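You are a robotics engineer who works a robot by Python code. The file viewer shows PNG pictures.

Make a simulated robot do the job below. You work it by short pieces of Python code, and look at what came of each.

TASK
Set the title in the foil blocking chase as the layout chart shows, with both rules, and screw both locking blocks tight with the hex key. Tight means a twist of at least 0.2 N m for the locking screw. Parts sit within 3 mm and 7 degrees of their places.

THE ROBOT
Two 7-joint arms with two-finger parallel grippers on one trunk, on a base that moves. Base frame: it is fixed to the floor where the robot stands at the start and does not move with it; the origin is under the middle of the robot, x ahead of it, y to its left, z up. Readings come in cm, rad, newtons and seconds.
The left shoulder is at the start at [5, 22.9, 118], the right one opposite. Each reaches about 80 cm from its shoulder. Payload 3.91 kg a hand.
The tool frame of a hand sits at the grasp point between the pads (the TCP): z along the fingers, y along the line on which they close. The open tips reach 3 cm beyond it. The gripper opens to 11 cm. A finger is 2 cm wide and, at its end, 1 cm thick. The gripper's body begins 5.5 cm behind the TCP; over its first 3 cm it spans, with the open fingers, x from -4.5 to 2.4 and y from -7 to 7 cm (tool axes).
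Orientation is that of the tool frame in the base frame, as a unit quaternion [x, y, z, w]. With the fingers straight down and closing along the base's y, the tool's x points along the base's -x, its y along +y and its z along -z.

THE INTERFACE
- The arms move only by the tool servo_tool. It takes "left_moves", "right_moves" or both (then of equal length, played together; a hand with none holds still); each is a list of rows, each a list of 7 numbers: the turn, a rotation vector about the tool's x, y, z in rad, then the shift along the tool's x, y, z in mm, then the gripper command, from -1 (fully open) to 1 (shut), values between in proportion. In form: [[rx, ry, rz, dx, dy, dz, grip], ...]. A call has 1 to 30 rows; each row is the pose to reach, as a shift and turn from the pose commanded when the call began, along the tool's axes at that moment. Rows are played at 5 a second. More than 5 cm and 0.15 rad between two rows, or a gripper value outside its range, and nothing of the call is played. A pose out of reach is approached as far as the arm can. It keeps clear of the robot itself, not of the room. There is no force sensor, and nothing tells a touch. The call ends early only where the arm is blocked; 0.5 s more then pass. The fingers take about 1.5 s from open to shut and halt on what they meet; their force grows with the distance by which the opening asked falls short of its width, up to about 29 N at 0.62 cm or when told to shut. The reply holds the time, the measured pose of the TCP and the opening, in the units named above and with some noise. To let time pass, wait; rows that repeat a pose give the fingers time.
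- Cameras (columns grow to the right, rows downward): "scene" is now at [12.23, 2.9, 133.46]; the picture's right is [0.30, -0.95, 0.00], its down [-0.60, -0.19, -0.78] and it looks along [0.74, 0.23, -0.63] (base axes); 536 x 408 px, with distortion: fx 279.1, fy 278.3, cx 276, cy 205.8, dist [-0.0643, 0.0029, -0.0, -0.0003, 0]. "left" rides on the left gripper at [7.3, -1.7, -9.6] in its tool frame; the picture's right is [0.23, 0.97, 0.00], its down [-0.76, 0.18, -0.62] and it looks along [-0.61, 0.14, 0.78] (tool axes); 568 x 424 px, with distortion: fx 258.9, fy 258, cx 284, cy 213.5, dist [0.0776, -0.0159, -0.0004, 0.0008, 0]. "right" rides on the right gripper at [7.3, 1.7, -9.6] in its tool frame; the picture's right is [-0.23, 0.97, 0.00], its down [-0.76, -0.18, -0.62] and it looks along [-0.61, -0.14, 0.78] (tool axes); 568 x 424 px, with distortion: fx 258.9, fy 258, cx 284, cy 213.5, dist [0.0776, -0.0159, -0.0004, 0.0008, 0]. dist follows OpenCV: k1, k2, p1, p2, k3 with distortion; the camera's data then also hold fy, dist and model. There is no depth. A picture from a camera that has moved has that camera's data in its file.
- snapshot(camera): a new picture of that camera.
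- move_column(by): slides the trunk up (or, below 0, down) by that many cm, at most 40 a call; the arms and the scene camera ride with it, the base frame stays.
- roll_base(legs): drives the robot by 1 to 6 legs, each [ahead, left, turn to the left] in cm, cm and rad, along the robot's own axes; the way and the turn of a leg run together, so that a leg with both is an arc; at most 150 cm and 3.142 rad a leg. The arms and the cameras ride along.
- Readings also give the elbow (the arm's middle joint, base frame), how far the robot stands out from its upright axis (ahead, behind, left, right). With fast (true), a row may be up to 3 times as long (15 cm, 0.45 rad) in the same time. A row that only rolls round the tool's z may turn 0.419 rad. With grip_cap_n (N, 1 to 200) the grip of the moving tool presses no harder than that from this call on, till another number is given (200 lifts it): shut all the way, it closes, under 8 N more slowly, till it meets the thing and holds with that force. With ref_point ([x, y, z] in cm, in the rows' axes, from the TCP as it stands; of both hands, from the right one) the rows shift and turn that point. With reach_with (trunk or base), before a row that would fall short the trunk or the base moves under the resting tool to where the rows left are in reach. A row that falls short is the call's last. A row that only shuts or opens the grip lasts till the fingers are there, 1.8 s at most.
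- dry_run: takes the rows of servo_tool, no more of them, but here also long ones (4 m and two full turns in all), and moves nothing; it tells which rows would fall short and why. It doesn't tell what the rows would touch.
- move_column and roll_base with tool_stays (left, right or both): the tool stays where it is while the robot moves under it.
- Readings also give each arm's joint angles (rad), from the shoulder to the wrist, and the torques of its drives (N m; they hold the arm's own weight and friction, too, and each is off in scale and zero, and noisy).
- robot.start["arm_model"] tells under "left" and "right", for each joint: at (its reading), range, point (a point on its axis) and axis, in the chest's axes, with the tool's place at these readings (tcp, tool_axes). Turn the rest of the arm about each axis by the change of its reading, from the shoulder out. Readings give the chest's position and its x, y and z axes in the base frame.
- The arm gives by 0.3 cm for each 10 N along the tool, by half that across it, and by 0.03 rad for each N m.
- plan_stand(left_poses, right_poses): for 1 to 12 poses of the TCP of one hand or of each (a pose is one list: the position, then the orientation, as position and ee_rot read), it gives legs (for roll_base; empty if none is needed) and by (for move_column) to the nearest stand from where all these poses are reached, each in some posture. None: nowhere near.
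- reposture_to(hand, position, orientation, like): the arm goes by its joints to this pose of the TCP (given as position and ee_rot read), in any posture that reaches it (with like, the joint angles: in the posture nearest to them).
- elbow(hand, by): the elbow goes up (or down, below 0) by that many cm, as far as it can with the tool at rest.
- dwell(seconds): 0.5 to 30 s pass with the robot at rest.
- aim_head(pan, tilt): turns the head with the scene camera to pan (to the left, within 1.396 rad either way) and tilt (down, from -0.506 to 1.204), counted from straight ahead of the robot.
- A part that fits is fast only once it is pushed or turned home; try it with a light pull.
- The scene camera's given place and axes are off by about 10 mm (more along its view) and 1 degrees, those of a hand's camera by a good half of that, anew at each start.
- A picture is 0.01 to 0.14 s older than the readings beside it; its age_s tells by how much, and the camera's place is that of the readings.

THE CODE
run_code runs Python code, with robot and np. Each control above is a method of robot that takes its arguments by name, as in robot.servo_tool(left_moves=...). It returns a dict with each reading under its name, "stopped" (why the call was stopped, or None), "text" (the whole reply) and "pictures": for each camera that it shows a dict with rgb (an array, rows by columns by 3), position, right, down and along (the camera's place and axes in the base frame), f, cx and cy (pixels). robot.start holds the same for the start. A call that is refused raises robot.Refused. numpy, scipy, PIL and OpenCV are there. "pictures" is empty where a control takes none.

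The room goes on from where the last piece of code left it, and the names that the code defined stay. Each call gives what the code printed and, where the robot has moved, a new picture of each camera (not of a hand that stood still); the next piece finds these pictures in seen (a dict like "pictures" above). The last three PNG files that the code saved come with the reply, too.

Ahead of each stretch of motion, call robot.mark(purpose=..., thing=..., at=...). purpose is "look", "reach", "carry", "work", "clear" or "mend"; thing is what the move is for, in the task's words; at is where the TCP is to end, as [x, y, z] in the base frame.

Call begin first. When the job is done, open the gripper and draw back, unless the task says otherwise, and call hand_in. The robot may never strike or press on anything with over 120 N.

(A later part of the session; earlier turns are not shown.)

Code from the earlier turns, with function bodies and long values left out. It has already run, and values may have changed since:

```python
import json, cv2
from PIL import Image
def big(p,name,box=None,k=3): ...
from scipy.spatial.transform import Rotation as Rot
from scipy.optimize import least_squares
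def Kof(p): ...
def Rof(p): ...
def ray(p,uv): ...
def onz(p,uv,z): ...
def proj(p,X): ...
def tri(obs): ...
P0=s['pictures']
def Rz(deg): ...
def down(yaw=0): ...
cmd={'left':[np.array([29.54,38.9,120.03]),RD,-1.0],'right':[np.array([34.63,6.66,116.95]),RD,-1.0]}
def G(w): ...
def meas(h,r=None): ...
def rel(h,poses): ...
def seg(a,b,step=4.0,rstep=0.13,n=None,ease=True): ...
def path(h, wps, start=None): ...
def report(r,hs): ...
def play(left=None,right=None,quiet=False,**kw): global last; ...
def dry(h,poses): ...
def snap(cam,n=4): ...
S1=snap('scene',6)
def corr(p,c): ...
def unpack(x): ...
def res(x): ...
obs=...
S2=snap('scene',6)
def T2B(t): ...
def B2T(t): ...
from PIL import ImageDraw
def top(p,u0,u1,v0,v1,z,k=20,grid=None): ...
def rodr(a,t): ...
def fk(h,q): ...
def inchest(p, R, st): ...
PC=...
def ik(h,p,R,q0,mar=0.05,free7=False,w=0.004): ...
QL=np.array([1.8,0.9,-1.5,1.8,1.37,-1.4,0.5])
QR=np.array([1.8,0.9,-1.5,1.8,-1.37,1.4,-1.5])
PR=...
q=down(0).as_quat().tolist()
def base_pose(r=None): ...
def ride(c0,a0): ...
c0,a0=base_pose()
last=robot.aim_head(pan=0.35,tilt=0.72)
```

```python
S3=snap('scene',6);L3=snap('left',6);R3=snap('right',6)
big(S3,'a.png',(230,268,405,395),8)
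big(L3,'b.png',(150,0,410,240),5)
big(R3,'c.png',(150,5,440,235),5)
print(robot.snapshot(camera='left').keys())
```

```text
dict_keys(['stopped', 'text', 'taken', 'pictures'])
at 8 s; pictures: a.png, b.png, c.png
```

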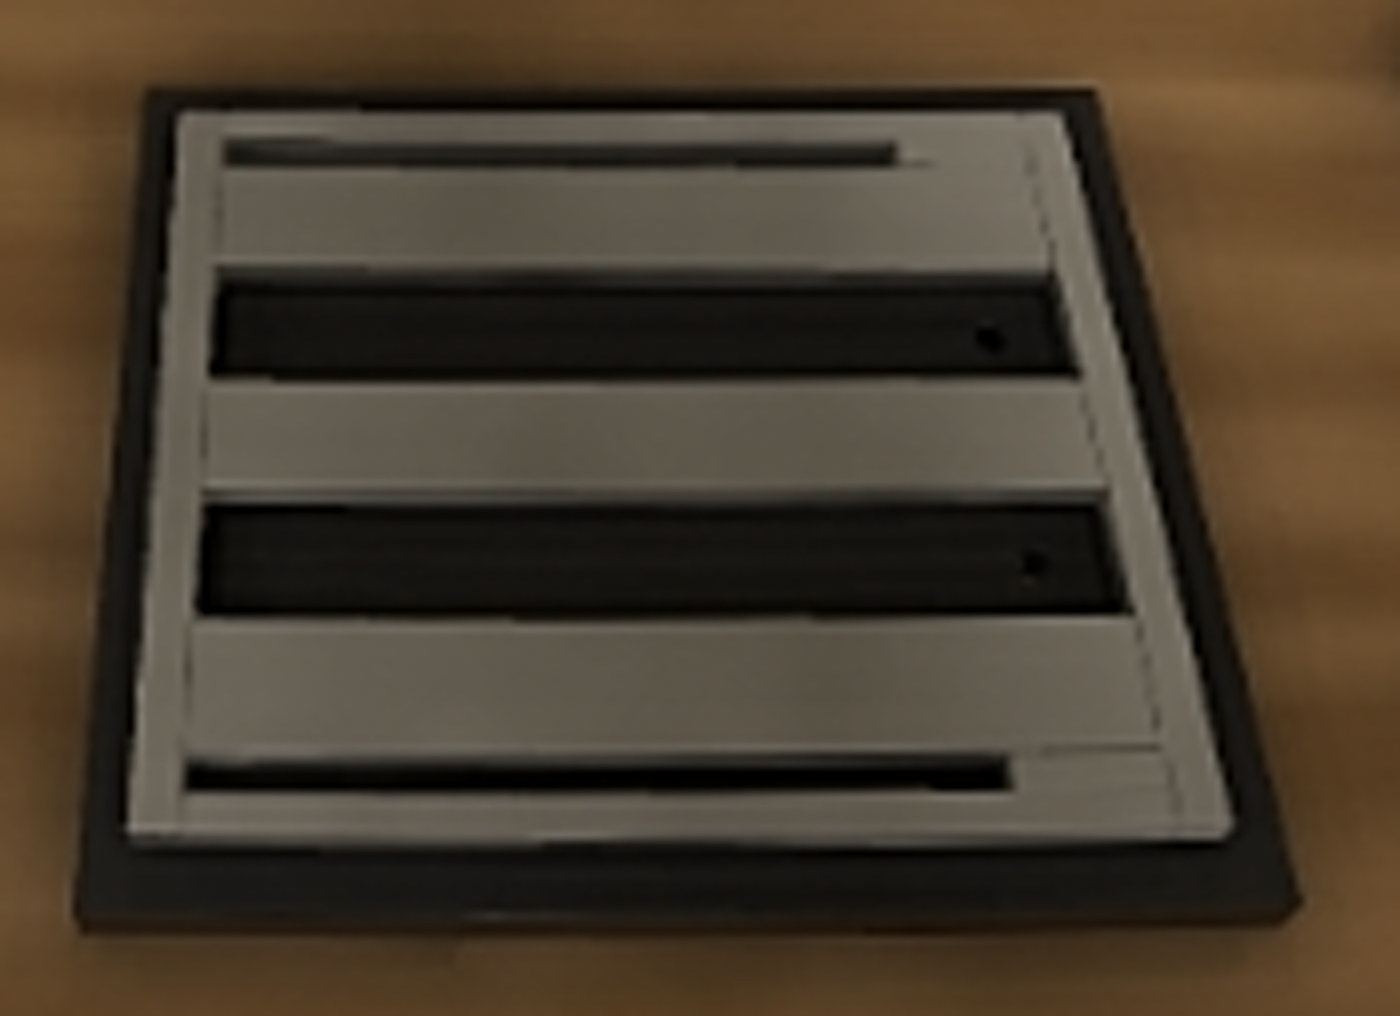

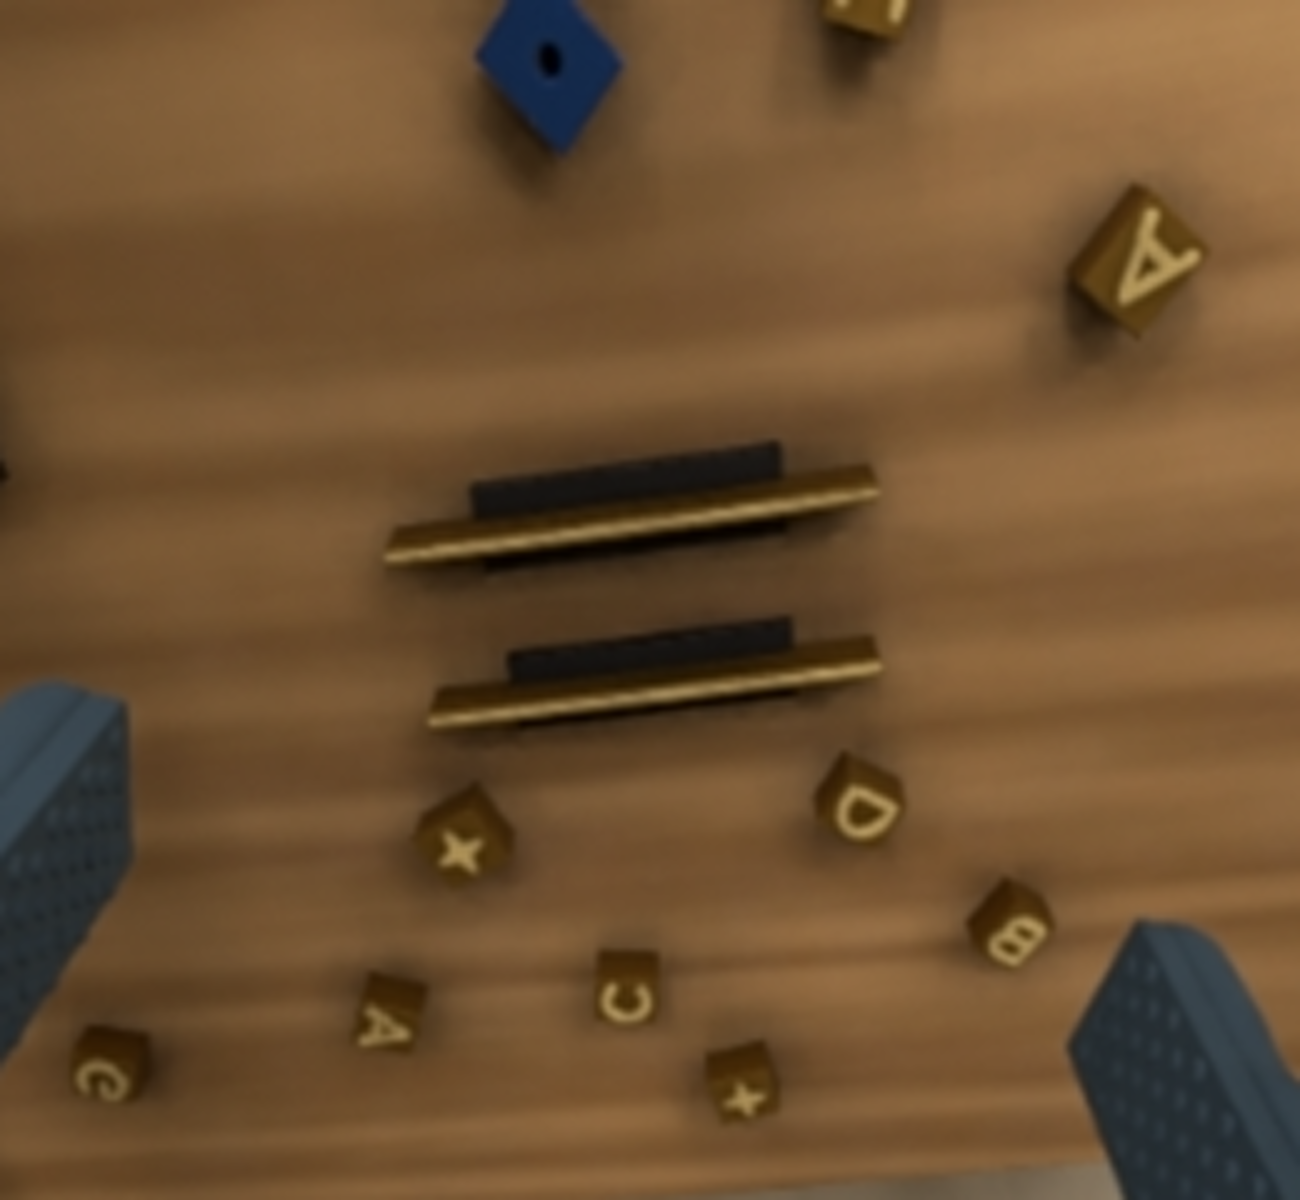

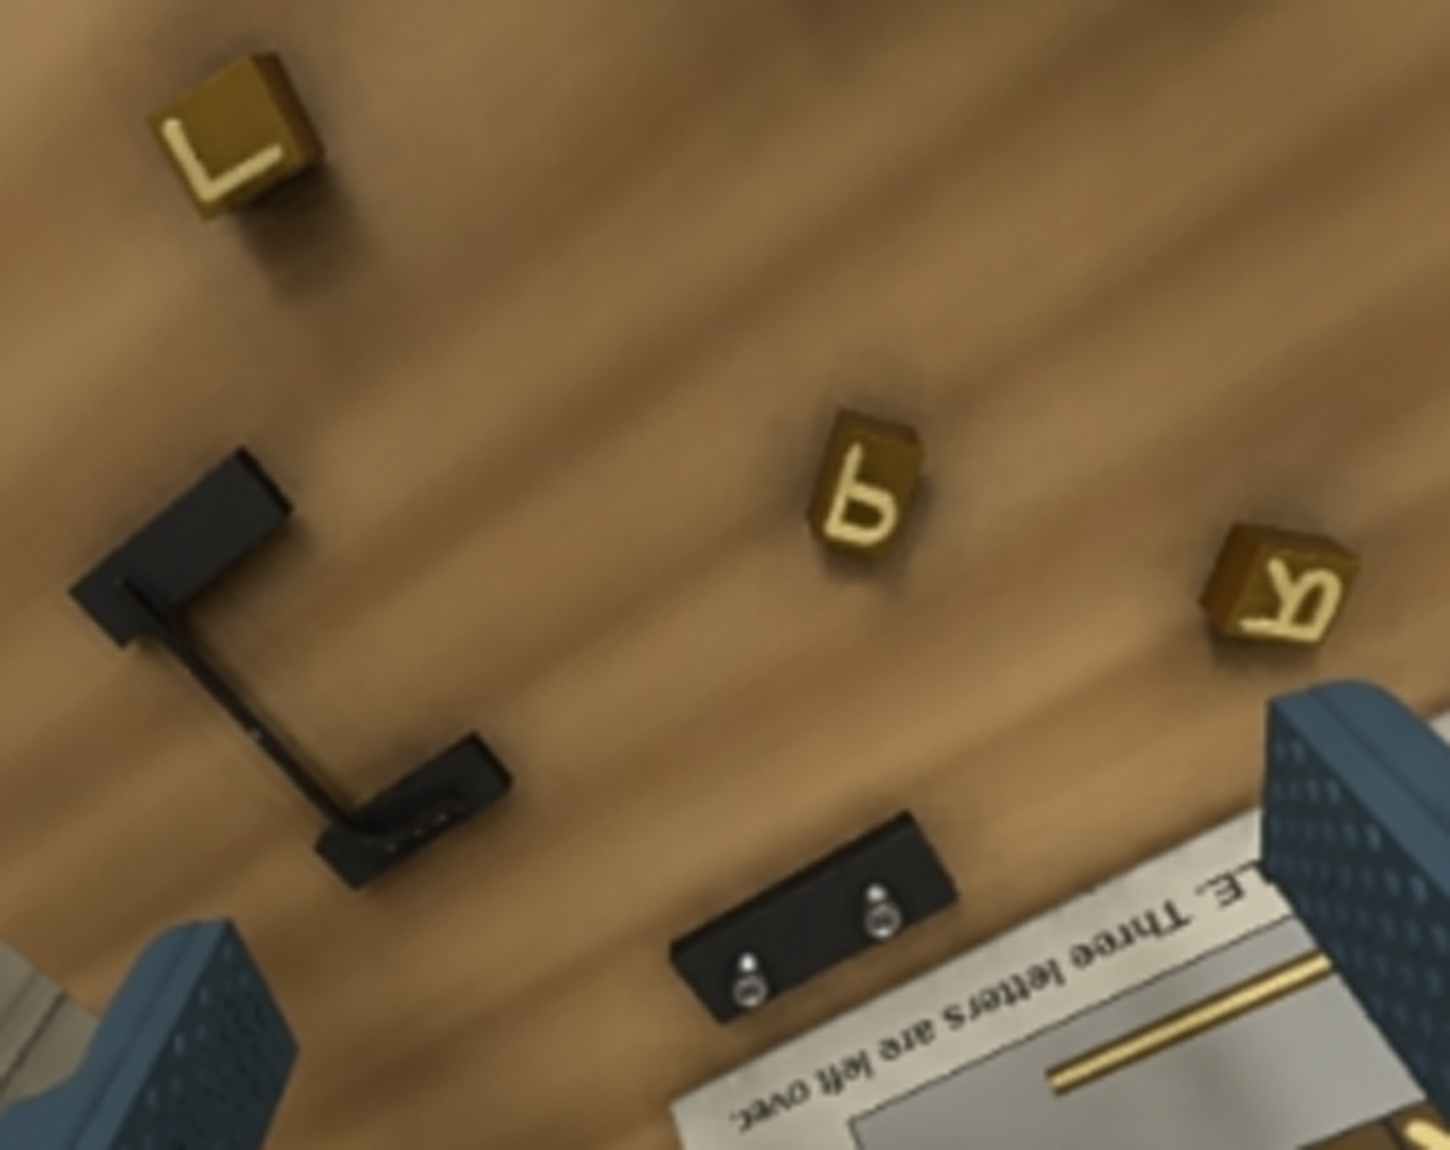

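```python
big(S3,'a.png',(50,175,310,408),5)
big(S3,'b.png',(300,100,536,408),4)
big(L3,'c.png',(0,0,200,260),5)
```

```text
at 8 s; pictures: a.png, b.png, c.png
```

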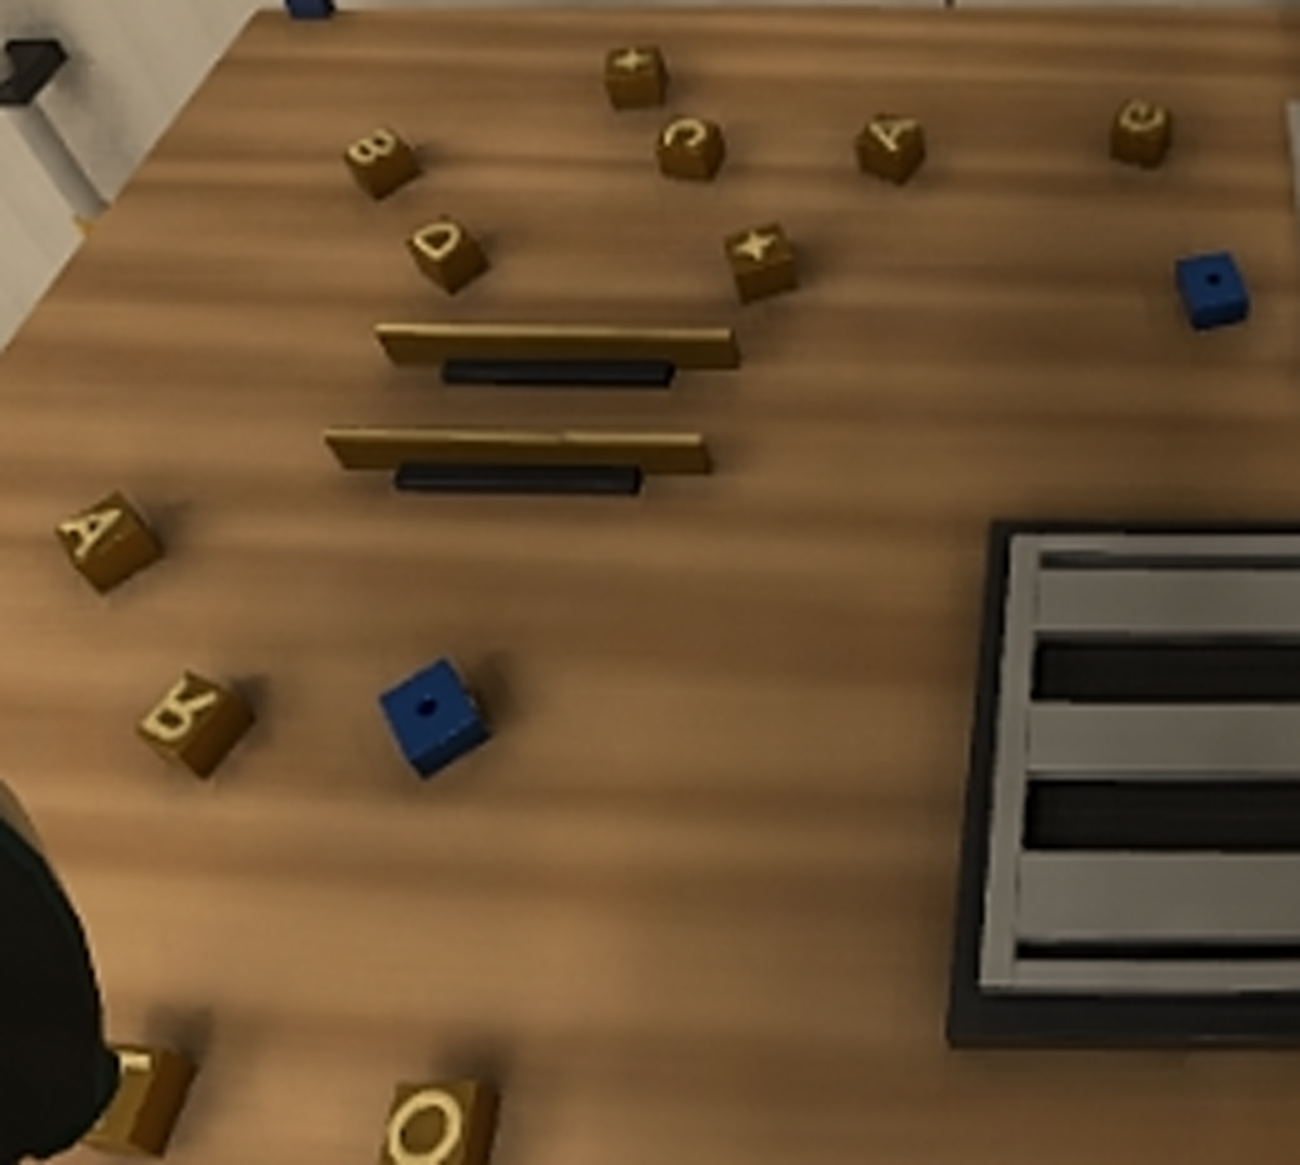

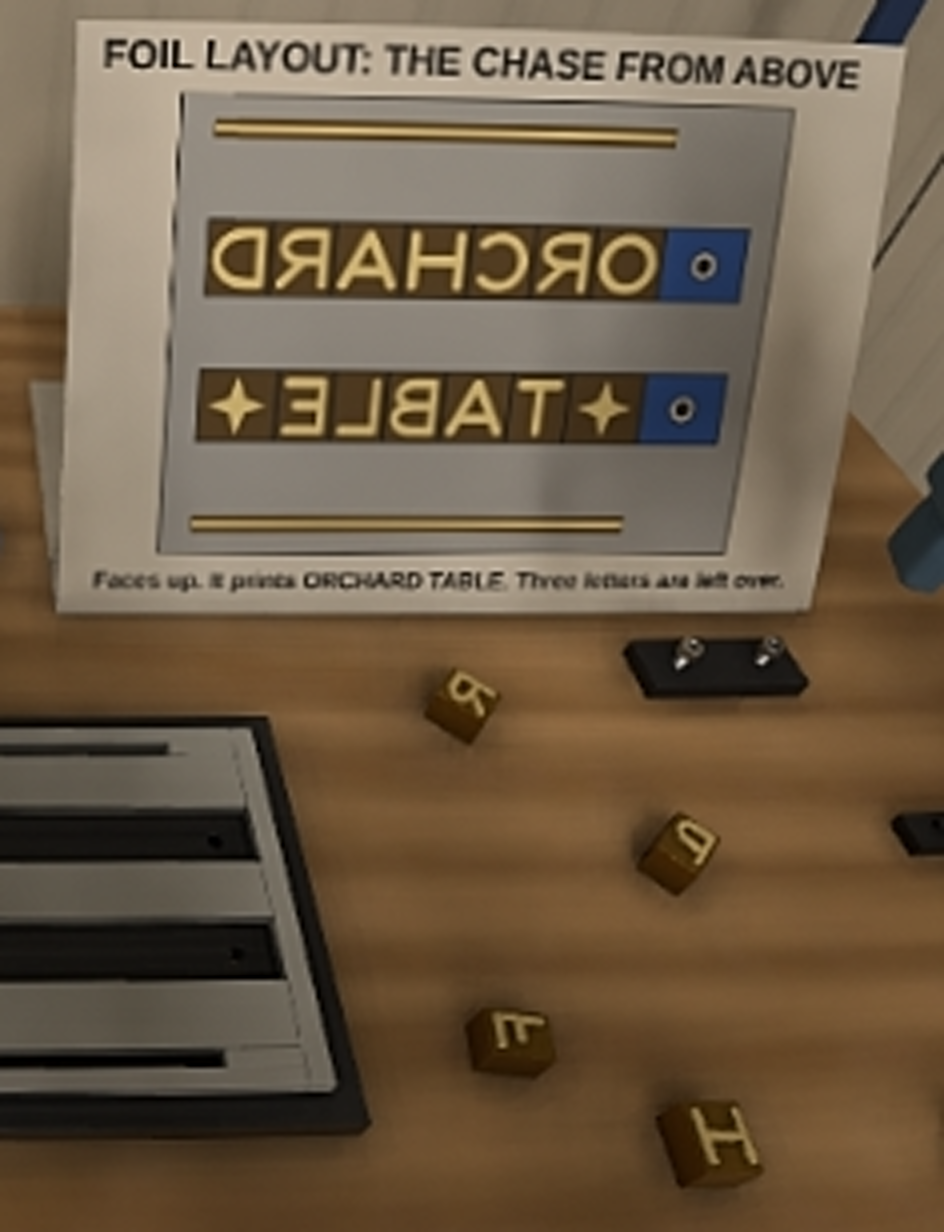

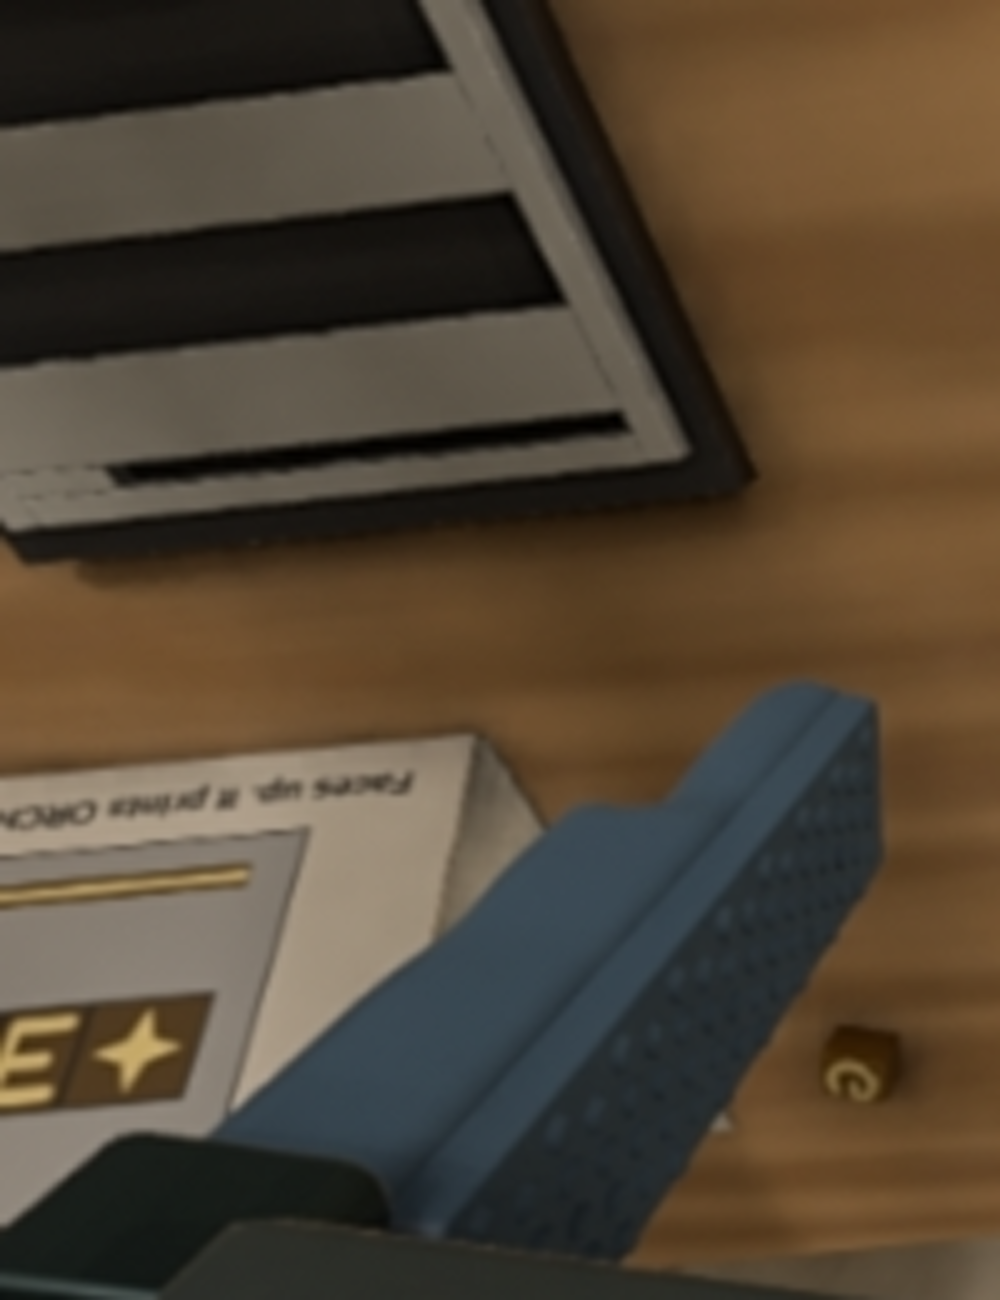

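```python
def addo(c,p,d,org,k):
    for n,uv in d.items(): obs.append((c,p,n,(np.array(uv)+.5)/k-.5+org))
obs=[o for o in obs if o[2][0]!='f']
addo('scene',S3,dict(st1=(630,60),C=(685,133),A2=(892,130),G=(1142,116),B=(371,147),D=(436,240),st2=(755,245),b2=(1213,279),Al=(92,530),Rl=(178,707),b1=(427,707),O=(424,1130)),(50,175),5)
addo('scene',S3,dict(Rr=(470,692),P=(695,840),F=(518,1029),H=(725,1137),s1=(692,647),s2=(772,647)),(300,100),4)
addo('scene',S3,dict(cFL=(180,112),cFR=(1060,113),cNR=(1234,836),cNL=(126,836),c1a=(217,268),c1b=(209,378),c2b=(197,616)),(230,268),8)
addo('left',L3,dict(st1=(745,1097),C=(627,1001),A2=(384,1028),G=(102,1081),B=(1016,940),D=(864,813),st2=(461,852),Al=(1152,262),b1=(549,59)),(150,0),5)
addo('left',L3,dict(cFL=(691,457),cFR=(12,533),c1a=(567,302),c1b=(513,192),ca=(476,735)),(0,0),5)
addo('scene',S3,dict(ca=(56,611),cb=(809,609)),(300,100),4)
addo('right',R3,dict(L=(226,145),P=(864,497),Rr=(1293,602),s1=(882,921),s2=(750,991),cb=(671,1105)),(150,5),5)
addo('scene',S1,dict(B=(612,133),D=(657,190),st1=(832,96),C=(870,143),st2=(912,218),A2=(1037,160),G=(1257,168),b2=(1289,277),E=(102,460)),(85,120),6)
addo('scene',S2,dict(B=(338,192),D=(405,242),st1=(555,106),C=(607,150),st2=(672,210),A2=(783,128),G=(998,97),b2=(1053,198),cFL=(884,357),cFR=(1307,322),cNL=(860,586),cNR=(1338,547)),(0,0),5)
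addo('right',P0['right'],dict(cNR=(686,356),cFR=(753,506),cNL=(1017,263),cFL=(1043,445)),(70,100),3)
names=sorted({o[2] for o in obs})
def grp(n): return 1 if n in('b1','b2') else 2 if n in('ca','cb') else 3 if n[0]=='c' else 4 if n in('s1','s2') else 0
def unpack(x):
    C={c:x[6*i:6*i+6] for i,c in enumerate(('scene','left','right'))}
    X={n:np.r_[x[23+2*i:25+2*i],x[18+grp(n)]] for i,n in enumerate(names)}
    return C,X
x0=np.r_[np.zeros(18),87.2,86.5,85,86,88,np.concatenate([onz(*[(o[1],o[3]) for o in obs if o[2]==n][0],87)[:2] for n in names])]
so=least_squares(res,x0,loss='soft_l1');C,X=unpack(so.x);print(C,so.cost)
print(np.sqrt(np.diag(np.linalg.inv(so.jac.T@so.jac)))[:23])
for n in names: print(n,B2T(X[n]),[np.round(proj(corr(p,C[c]),X[n])-uv,1).tolist() for c,p,m,uv in obs if m==n])
pl,Rl_=meas('left')
for x in(1,-1):
  for y in(-5.49,5.49): print(x,y,proj(L3,pl+Rl_.apply([x,y,3])),proj(corr(L3,C['left']),pl+Rl_.apply([x,y,3])))
```

```text
{'scene': array([-0.287, -0.523,  0.832, -0.021, -0.009, -0.01 ]), 'left': array([ 0.123, -0.013, -0.506, -0.012,  0.002, -0.003]), 'right': array([-0.338, -0.416, -0.092,  0.007, -0.011,  0.   ])} 24.34468105726482
[0.276 0.233 0.213 0.002 0.002 0.001 0.3   0.3   0.266 0.005 0.003 0.002 0.263 0.32  0.236 0.004 0.003 0.002 0.35  0.356 0.419 0.36  0.435]
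A2 [97.442 22.148 87.329] [[-0.4, 0.3], [-0.1, 0.2], [0.6, -0.0], [-0.2, -0.1]]
Al [74.599 50.737 87.329] [[-0.1, -0.3], [0.1, 0.6], [0.1, 0.4], [-0.5, -0.5], [-0.5, -0.2]]
B [96.609 47.929 87.329] [[0.2, -0.1], [0.1, -0.3], [0.1, -0.1], [-0.1, -0.2]]
C [97.439 32.336 87.329] [[0.0, 0.0], [-0.1, 0.1], [-0.1, 0.5], [-0.2, -0.4]]
D [90.213 42.345 87.329] [[0.0, -0.3], [0.2, -0.2], [0.3, 0.4], [0.0, -0.1]]
E [62.96  58.237 87.329] [[0.0, 0.0]]
F [ 60.443 -13.269  87.329] [[-0.3, 0.7], [-0.5, -0.1], [-0.1, 0.0], [-0.2, -0.1], [-0.2, -0.4]]
G [98.494  9.711 87.329] [[-0.0, 0.1], [0.2, -0.1], [0.2, 0.2], [0.1, -0.2]]
H [ 56.135 -19.738  87.329] [[0.1, 0.4], [-0.5, -0.1], [-0.1, 0.4], [-0.3, -0.5]]
L [ 54.77  -31.666  87.329] [[0.9, -0.2], [1.2, -0.1], [0.2, -0.2], [-0.1, 0.0]]
O [54.945 30.638 87.329] [[0.2, -0.1], [0.5, -0.1], [-0.2, 0.1], [-0.0, 0.0], [-0.1, 0.1]]
P [ 67.828 -24.458  87.329] [[-0.2, 0.6], [0.2, -0.5], [0.1, 0.8], [-0.2, 0.3], [-0.2, 0.3], [-0.3, 0.3]]
Rl [67.406 43.592 87.329] [[-0.0, -0.5], [0.1, -0.1], [-0.2, -0.1], [0.3, 0.2]]
Rr [ 76.03  -17.178  87.329] [[0.3, 0.0], [0.1, 0.1], [-0.2, 0.0], [0.4, -0.3], [0.1, -0.2]]
T [55.726 40.189 87.329] [[-0.1, 0.6], [0.4, 0.2], [0.5, -0.1]]
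b1 [67.994 35.216 86.62 ] [[0.1, -0.1], [-0.1, 0.1], [-0.2, 0.0], [-0.0, -0.1], [-0.4, -0.0], [-0.0, -0.1]]
b2 [88.229  6.724 86.62 ] [[-0.2, -0.4], [0.4, 0.4], [-0.0, 0.3]]
c1a [70.619 13.905 87.05 ] [[0.1, 0.5], [0.1, 0.2]]
c1b [68.114 13.976 87.05 ] [[0.2, 0.1], [0.1, -0.0]]
c2b [63.098 14.048 87.05 ] [[0.0, 0.0]]
cFL [74.792 15.036 87.05 ] [[-0.4, -0.3], [-0.9, 0.7], [-0.1, 0.4], [0.2, -1.2]]
cFR [74.45  -5.845 87.05 ] [[0.0, -0.2], [0.2, -0.3], [0.1, 0.1], [-0.2, 0.3]]
cNL [58.994 15.135 87.05 ] [[0.4, 0.2], [0.3, -0.1], [1.7, 0.2]]
cNR [58.525 -5.541 87.05 ] [[-0.3, 0.5], [0.1, -0.6], [-0.2, 0.4]]
ca [82.759  2.309 85.469] [[0.1, -0.0], [0.1, 0.0]]
cb [ 82.003 -39.958  85.469] [[0.2, -0.3], [0.1, -0.2]]
s1 [ 78.323 -29.836  87.378] [[-0.2, -0.3], [-0.2, -0.2]]
s2 [ 78.235 -34.344  87.378] [[0.1, -0.5], [-0.0, -0.3]]
st1 [103.265  36.548  87.329] [[0.2, 0.1], [-0.1, 0.1], [-0.1, 0.1], [-0.4, -0.2]]
st2 [89.755 27.405 87.329] [[-0.0, -0.1], [0.2, -0.0], [0.4, 0.1], [-0.0, 0.4]]
1 -5.49 [178.546 137.579] [179.225 136.671]
1 5.49 [381.83  180.877] [375.856 179.256]
-1 -5.49 [179.569 172.207] [180.143 170.094]
-1 5.49 [366.471 208.541] [361.225 205.924]
at 8 s; pictures: none, as the robot has not moved
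```

```python
import time
TH=np.radians(7.3);zt=so.x[18]
MAP={n:B2T(X[n]) for n in X}
def sheet(items,name,cols=5,half=2.2,k=60):
    W=int(2*half*k);im=Image.new('RGB',(W*cols,W*((len(items)+cols-1)//cols)))
    for i,(n,p,c) in enumerate(items):
        t=top(p,c[0]-half,c[0]+half,c[1]-half,c[1]+half,c[2],k);ImageDraw.Draw(t).text((3,3),n,fill=(0,255,255));im.paste(t,(W*(i%cols),W*(i//cols)))
    im.save(name)
L3c=corr(L3,C['left']);S3c=corr(S3,C['scene']);R3c=corr(R3,C['right'])
it=[(n,L3c,MAP[n]) for n in 'D B C A2 st1 st2 Al G b1'.split()]+[(n,S3c,MAP[n]) for n in 'Rl H O b2'.split()]+[(n,R3c,MAP[n]) for n in('L','Rr','P')]+[(n,corr(P0['left'],C['left']),MAP[n]) for n in('T','O')]+[('E',corr(S1,C['scene']),MAP['E'])]
sheet(it,'a.png')
src=np.float32([(184,93),(796,108),(724,553),(157,552)]);src=(src+.5)/4-.5+(300,100)
und=cv2.undistortPoints(src.reshape(-1,1,2).astype(float),Kof(S3),S3['dist']).reshape(-1,2)
Hm=cv2.getPerspectiveTransform(np.float32([(50,50),(50+1254,50),(50+1254,50+948),(50,50+948)]),np.float32(und))
gx,gy=np.meshgrid(np.arange(1354),np.arange(1048));q=np.stack([gx,gy,np.ones_like(gx)],-1)@Hm.T;q/=q[...,2:]
uv=proj(S3,q.reshape(-1,3)@Rof(S3).T+S3['position']).reshape(1048,1354,2).astype(np.float32)
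CHART=cv2.remap(S3['rgb'],uv[...,0],uv[...,1],cv2.INTER_CUBIC);Image.fromarray(CHART).save('b.png')
for n in MAP: print(n,MAP[n])
```

```text
A2 [97.041 23.845 87.329]
Al [73.702 52.031 87.329]
B [95.758 49.608 87.329]
C [96.86  34.032 87.329]
D [89.46  43.913 87.329]
E [61.934 59.327 87.329]
F [ 60.665 -12.213  87.329]
G [98.309 11.429 87.329]
H [ 56.471 -18.756  87.329]
L [ 55.314 -30.705  87.329]
O [54.402 31.593 87.329]
P [ 68.245 -23.271  87.329]
Rl [66.635 44.762 87.329]
Rr [ 76.318 -15.848  87.329]
T [55.016 41.155 87.329]
b1 [67.369 36.397 86.62 ]
b2 [88.098  8.263 86.62 ]
c1a [70.366 15.136 87.05 ]
c1b [67.86  15.162 87.05 ]
c2b [62.843 15.147 87.05 ]
cFL [74.519 16.339 87.05 ]
cFR [74.54  -4.544 87.05 ]
cNL [58.721 16.162 87.05 ]
cNR [58.613 -4.519 87.05 ]
ca [82.707  3.753 85.469]
cb [ 82.688 -38.521  85.469]
s1 [ 78.832 -28.465  87.378]
s2 [ 78.823 -32.973  87.378]
st1 [102.612  38.344  87.329]
st2 [89.263 28.968 87.329]
at 8 s; pictures: a.png, b.png
```

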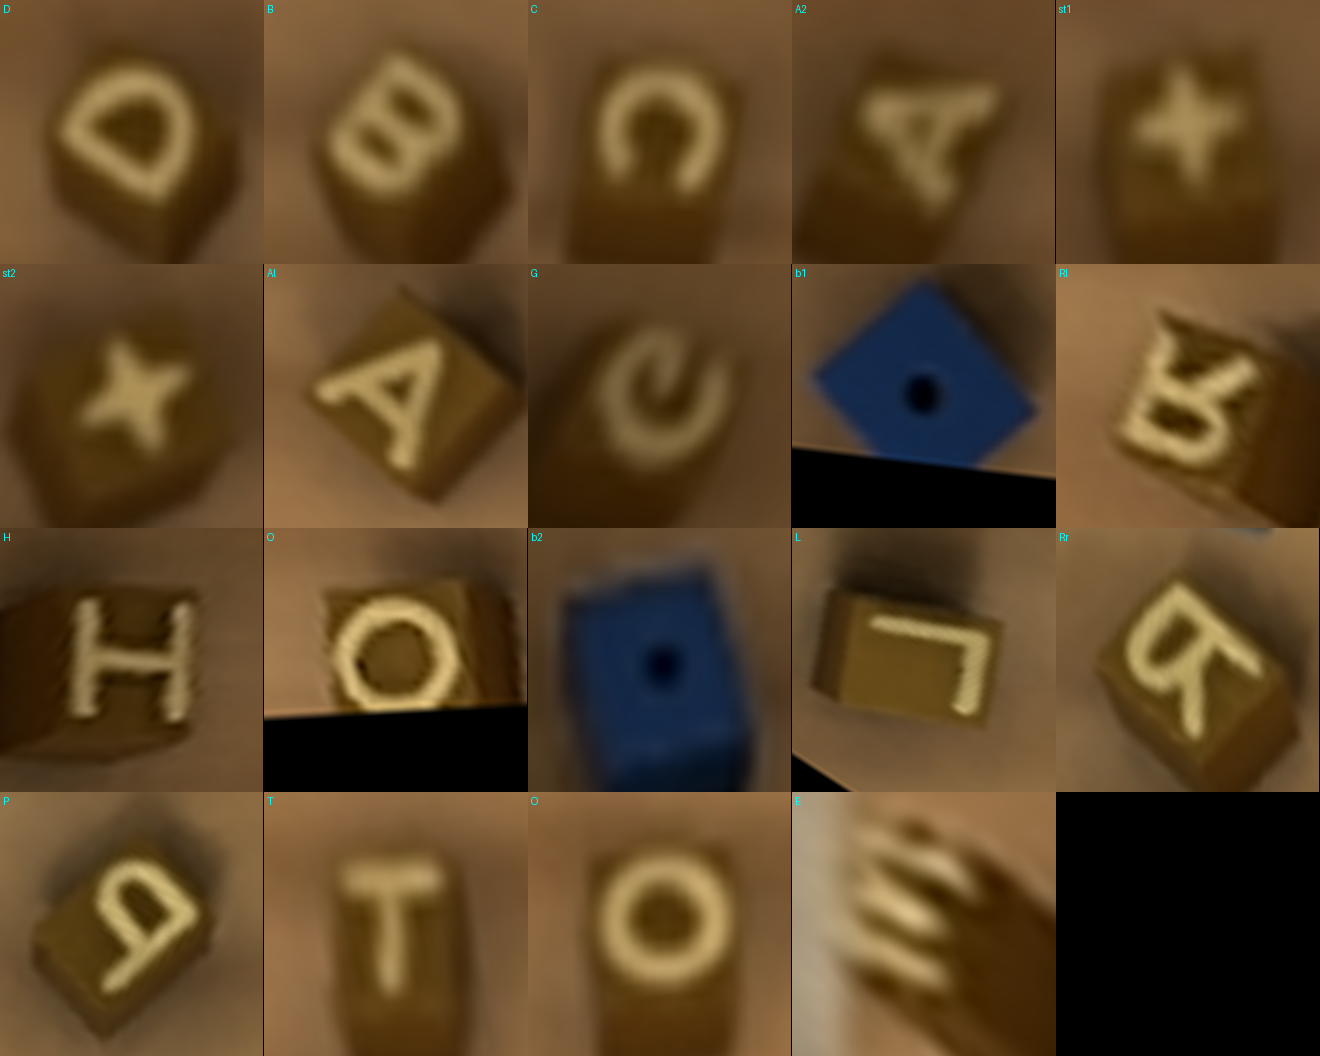

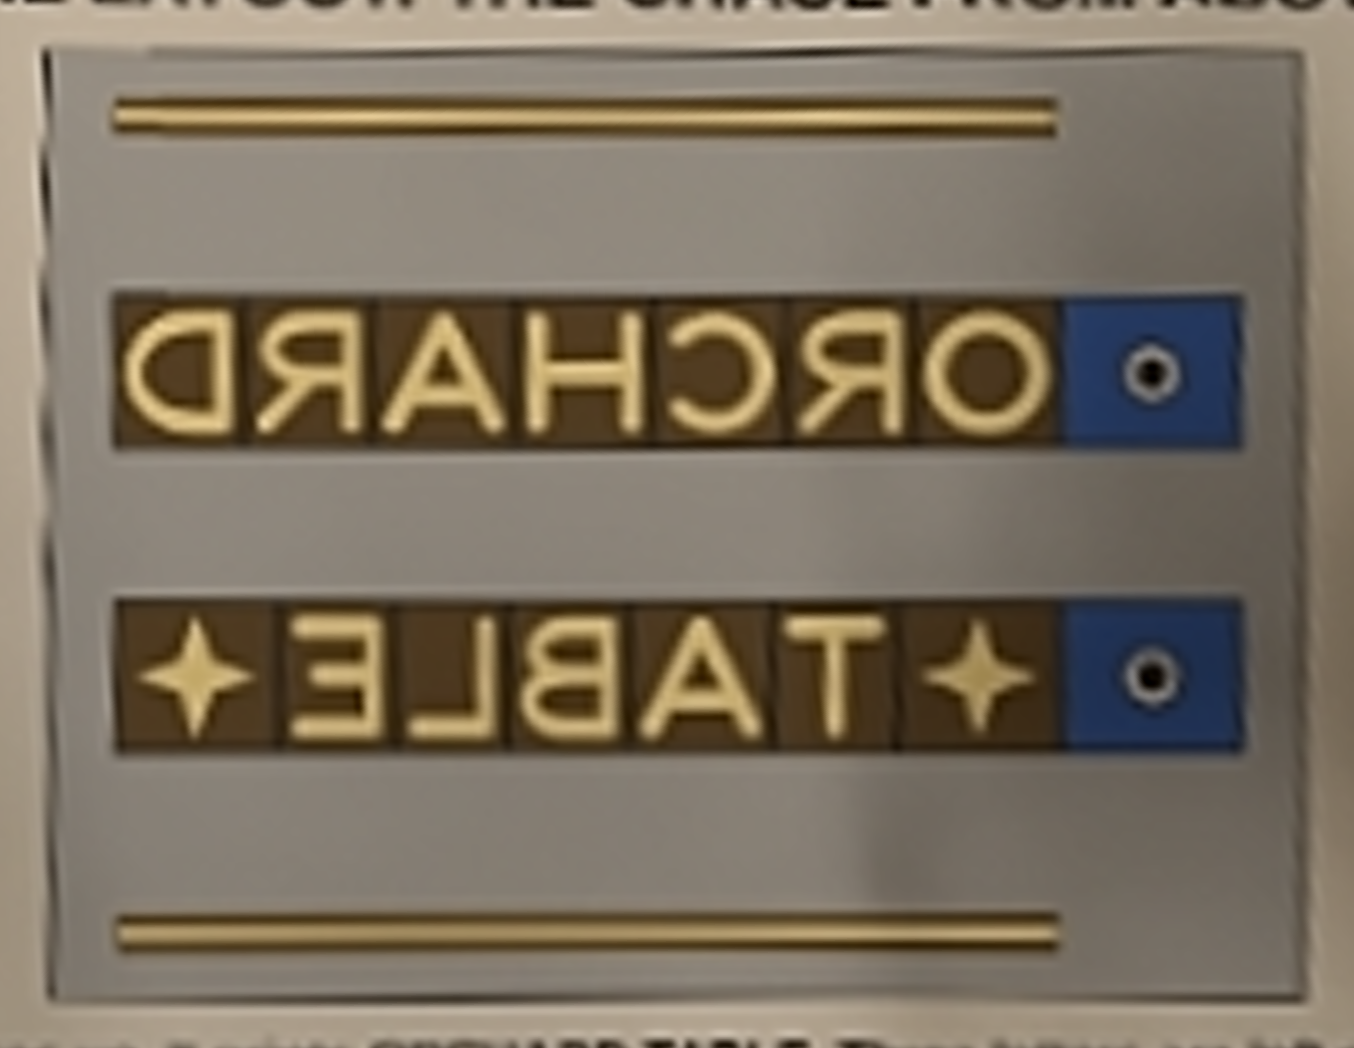

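```python
def onu(p,uv,u):
    d=B2T(ray(p,uv));o=B2T(p['position']);return o+d*(u-o[0])/d[0]
print('post',B2T(onz(S3c,(111,178),84.6)),'sign',onu(S3c,(300,28),107),onu(S3c,(100,32),107),onu(corr(S1,C['scene']),(148,21),107))
X1,e=tri([(S3c,(155,22)),(corr(S1,C['scene']),(224,18))]);print('label',B2T(X1),e)
X1,e=tri([(S3c,(319.2,105)),(corr(S1,C['scene']),(324.3,75.5))]);print('chart top',B2T(X1),e)
def TD(yaw): return down(yaw+np.degrees(TH))
def toch(p,R):
    c,a=base_pose();Ri=Rot.from_euler('z',-a);return Ri.apply(p-c),Ri*R
def frch(p):
    c,a=base_pose();return Rot.from_euler('z',a).apply(p)+c
for seed in([1.5,1.3,-1.7,1.6,1.55,-1.35,2.6],[2.2,1.1,-1.7,1.6,1.0,-1.0,2.6],[0.9,0.9,-0.7,1.6,1.1,-1.8,2.6],[2.0,0.8,-2.2,1.6,1.0,-1.0,2.6]):
  for z in(100,89.3):
    q,ok,pt=ik('left',*toch(T2B([89.46,43.9,z]),TD(146)),np.array(seed),mar=0.2);print(z,q,ok,pt[3])
    if z==100:
        q0=np.array(last['left_joint angles'])
        print([ (B2T(frch(fk('left',q0+(q-q0)*t)[0])).round(0).tolist(),round(np.degrees(np.arccos(-fk('left',q0+(q-q0)*t)[1][2,2])))) for t in np.linspace(0,1,6)])
```

```text
post [110.094  60.631  84.6  ] sign [107.      7.436 122.992] [107.     46.731 123.014] [107.     60.983 123.516]
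label [110.276  36.486 123.882] [array([-0.3, -0.1]), array([0.2, 0.1])]
chart top [ 97.248   3.774 111.641] [array([-0.1,  0.1]), array([ 0.1, -0.1])]
100 [ 2.188  1.259 -2.366  1.351  1.867 -1.443  2.802] False [14.672 51.974  5.11 ]
[([74.0, 39.0, 120.0], 0), ([77.0, 43.0, 115.0], 13), ([81.0, 44.0, 109.0], 22), ([84.0, 43.0, 103.0], 24), ([88.0, 42.0, 100.0], 18), ([92.0, 46.0, 100.0], 5)]
89.3 [ 1.891  1.224 -2.366  1.327  1.905 -1.148  2.802] False [16.709 51.574  2.383]
100 [ 2.188  1.259 -2.366  1.351  1.867 -1.443  2.802] False [14.672 51.974  5.109]
[([74.0, 39.0, 120.0], 0), ([77.0, 43.0, 115.0], 13), ([81.0, 44.0, 109.0], 22), ([84.0, 43.0, 103.0], 24), ([88.0, 42.0, 100.0], 18), ([92.0, 46.0, 100.0], 5)]
89.3 [ 1.891  1.224 -2.366  1.327  1.905 -1.148  2.802] False [16.708 51.574  2.383]
100 [ 0.815  1.24  -0.546  1.391  1.337 -1.807  2.802] False [14.22  51.879 -6.336]
[([74.0, 39.0, 120.0], 0), ([78.0, 42.0, 118.0], 6), ([82.0, 46.0, 114.0], 8), ([86.0, 48.0, 109.0], 9), ([89.0, 48.0, 104.0], 7), ([92.0, 47.0, 99.0], 3)]
89.3 [ 0.351  0.922 -0.034  1.463  0.922 -1.807  2.802] False [ 13.341  47.567 -16.938]
100 [ 2.188  1.259 -2.366  1.351  1.867 -1.443  2.802] False [14.672 51.974  5.11 ]
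[([74.0, 39.0, 120.0], 0), ([77.0, 43.0, 115.0], 13), ([81.0, 44.0, 109.0], 22), ([84.0, 43.0, 103.0], 24), ([88.0, 42.0, 100.0], 18), ([92.0, 46.0, 100.0], 5)]
89.3 [ 1.891  1.224 -2.366  1.327  1.905 -1.148  2.802] False [16.708 51.574  2.383]
at 8 s; pictures: none, as the robot has not moved
```

```python
q,ok,pt=ik('left',*toch(T2B([89.46,43.9,99]),TD(-34)),np.array([1.5,1.3,-1.7,1.6,1.55,-1.35,0]),mar=0.1);print(q,ok,pt[3]);qD=q
q0=np.array(last['left_joint angles'])
print([ (B2T(frch(fk('left',q0+(q-q0)*t)[0])).round(0).tolist(),round(np.degrees(np.arccos(-fk('left',q0+(q-q0)*t)[1][2,2])))) for t in np.linspace(0,1,6)])
for seed in([1.5,0.8,-1.7,2.2,1.4,-1.5,-2.9],[1.0,0.6,-1.3,2.2,1.1,-1.8,-2.9],[2,0.8,-2.1,2.2,1.6,-1.1,-2.9]):
    q,ok,pt=ik('left',*toch(T2B([69.1,14,90.5]),TD(-270)),np.array(seed),free7=True);print(q,ok,pt[3])
wp=[(T2B([89.46,43.9,95]),TD(-34),0),(T2B([89.46,43.9,89.3]),TD(-34),0),(T2B([83,34,95]),TD(-110),0),(T2B([76,24,95]),TD(-190),0),(T2B([69.1,14,93]),TD(-270),0),(T2B([69.1,14,90.5]),TD(-270),0)]
print(dry('left',wp))
```

```text
[ 1.622  1.387 -1.627  1.571  1.58  -1.566 -0.051] True [12.634 53.01   0.284]
[([74.0, 39.0, 120.0], 0), ([77.0, 43.0, 116.0], 7), ([80.0, 45.0, 111.0], 11), ([83.0, 45.0, 106.0], 12), ([86.0, 44.0, 102.0], 8), ([89.0, 44.0, 99.0], 0)]
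[ 1.434  0.786 -1.729  2.198  1.34  -1.423 -2.917] True [28.043 43.436 -3.497]
[ 0.986  0.757 -1.237  2.198  1.181 -1.738 -3.017] True [ 25.228  42.822 -12.605]
[ 1.846  0.657 -2.189  2.198  1.487 -1.084 -2.86 ] True [29.888 40.549  5.833]
left hand would fall short: row 5, 6 (row 5: joint 2, 7 at its end (1 is at the shoulder); short by 1.1 cm and 0.314 rad; another posture of the arm reaches the last pose; with reach_with the robot looks for a place from which the rows are in reach)
at 8 s; pictures: scene
```

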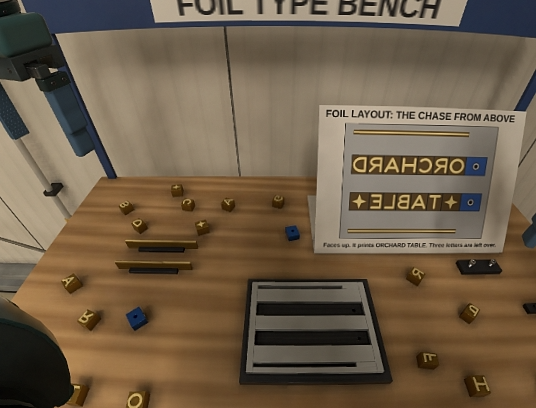

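```python
tp=T2B([89.46,43.9,99]);tR=TD(-34)
robot.mark(purpose='reach',thing='type D',at=T2B([89.46,43.9,89.3]).tolist())
last=robot.reposture_to(hand='left',position=tp.tolist(),orientation=tR.as_quat().tolist(),like=[1.75,1.38,-1.78,1.57,1.58,-1.56,-0.05])
cmd['left'][:2]=[tp,tR];report(last,['left']);print(last['text'])
print(dry('left',wp))
L4=snap('left',6);big(L4,'a.png',(130,0,450,280),4)
```

```text
left pos [83.18 54.92 99.05] err [0.023 0.009 0.05 ] roterr deg [-0.22  0.05 -0.01] w 10.98 q [1.651, 1.388, -1.665, 1.569, 1.588, -1.555, -0.056]
clock: 11.3
left_position: [83.18, 54.92, 99.05]
left_ee_rot: [0.231, 0.973, -0.002, 0.0]
left_gripper_width: 10.98
left_joint angles: [1.651, 1.388, -1.665, 1.569, 1.588, -1.555, -0.056]
left_joint torques: [7.66, -0.54, 9.99, 0.44, -0.04, -0.09, 0.04]
left_elbow: [54.63, 65.18, 118.42]
right_position: [67.95, -17.08, 110.11]
right_ee_rot: [0.115, 0.993, 0.0, 0.0]
right_gripper_width: 11.01
right_joint angles: [1.803, 0.92, -1.515, 1.82, -1.372, 1.768, -2.217]
right_joint torques: [12.0, -1.47, 5.86, -2.35, -0.04, -0.24, -0.23]
right_elbow: [44.08, -34.21, 123.02]
trunk travel left (down, up): [-40.0, 10.3]
robot x, y, heading: [30.54, 16.69, -0.228]
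stands out: [48.8, 29.5, 58.2, 52.7]
chest position: [30.46, 16.47, 117.88]
chest axes: [[0.9734, -0.2291, 0.0], [0.2291, 0.9734, 0.0], [0.0, 0.0, 1.0]]
head pan, tilt: [0.353, 0.721]
left hand would fall short: row 5, 6 (row 5: joint 6, 7 at its end (1 is at the shoulder); short by 0.5 cm and 0.157 rad; another posture of the arm reaches the last pose; with reach_with the robot looks for a place from which the rows are in reach)
at 11 s; pictures: scene, left, a.png
```

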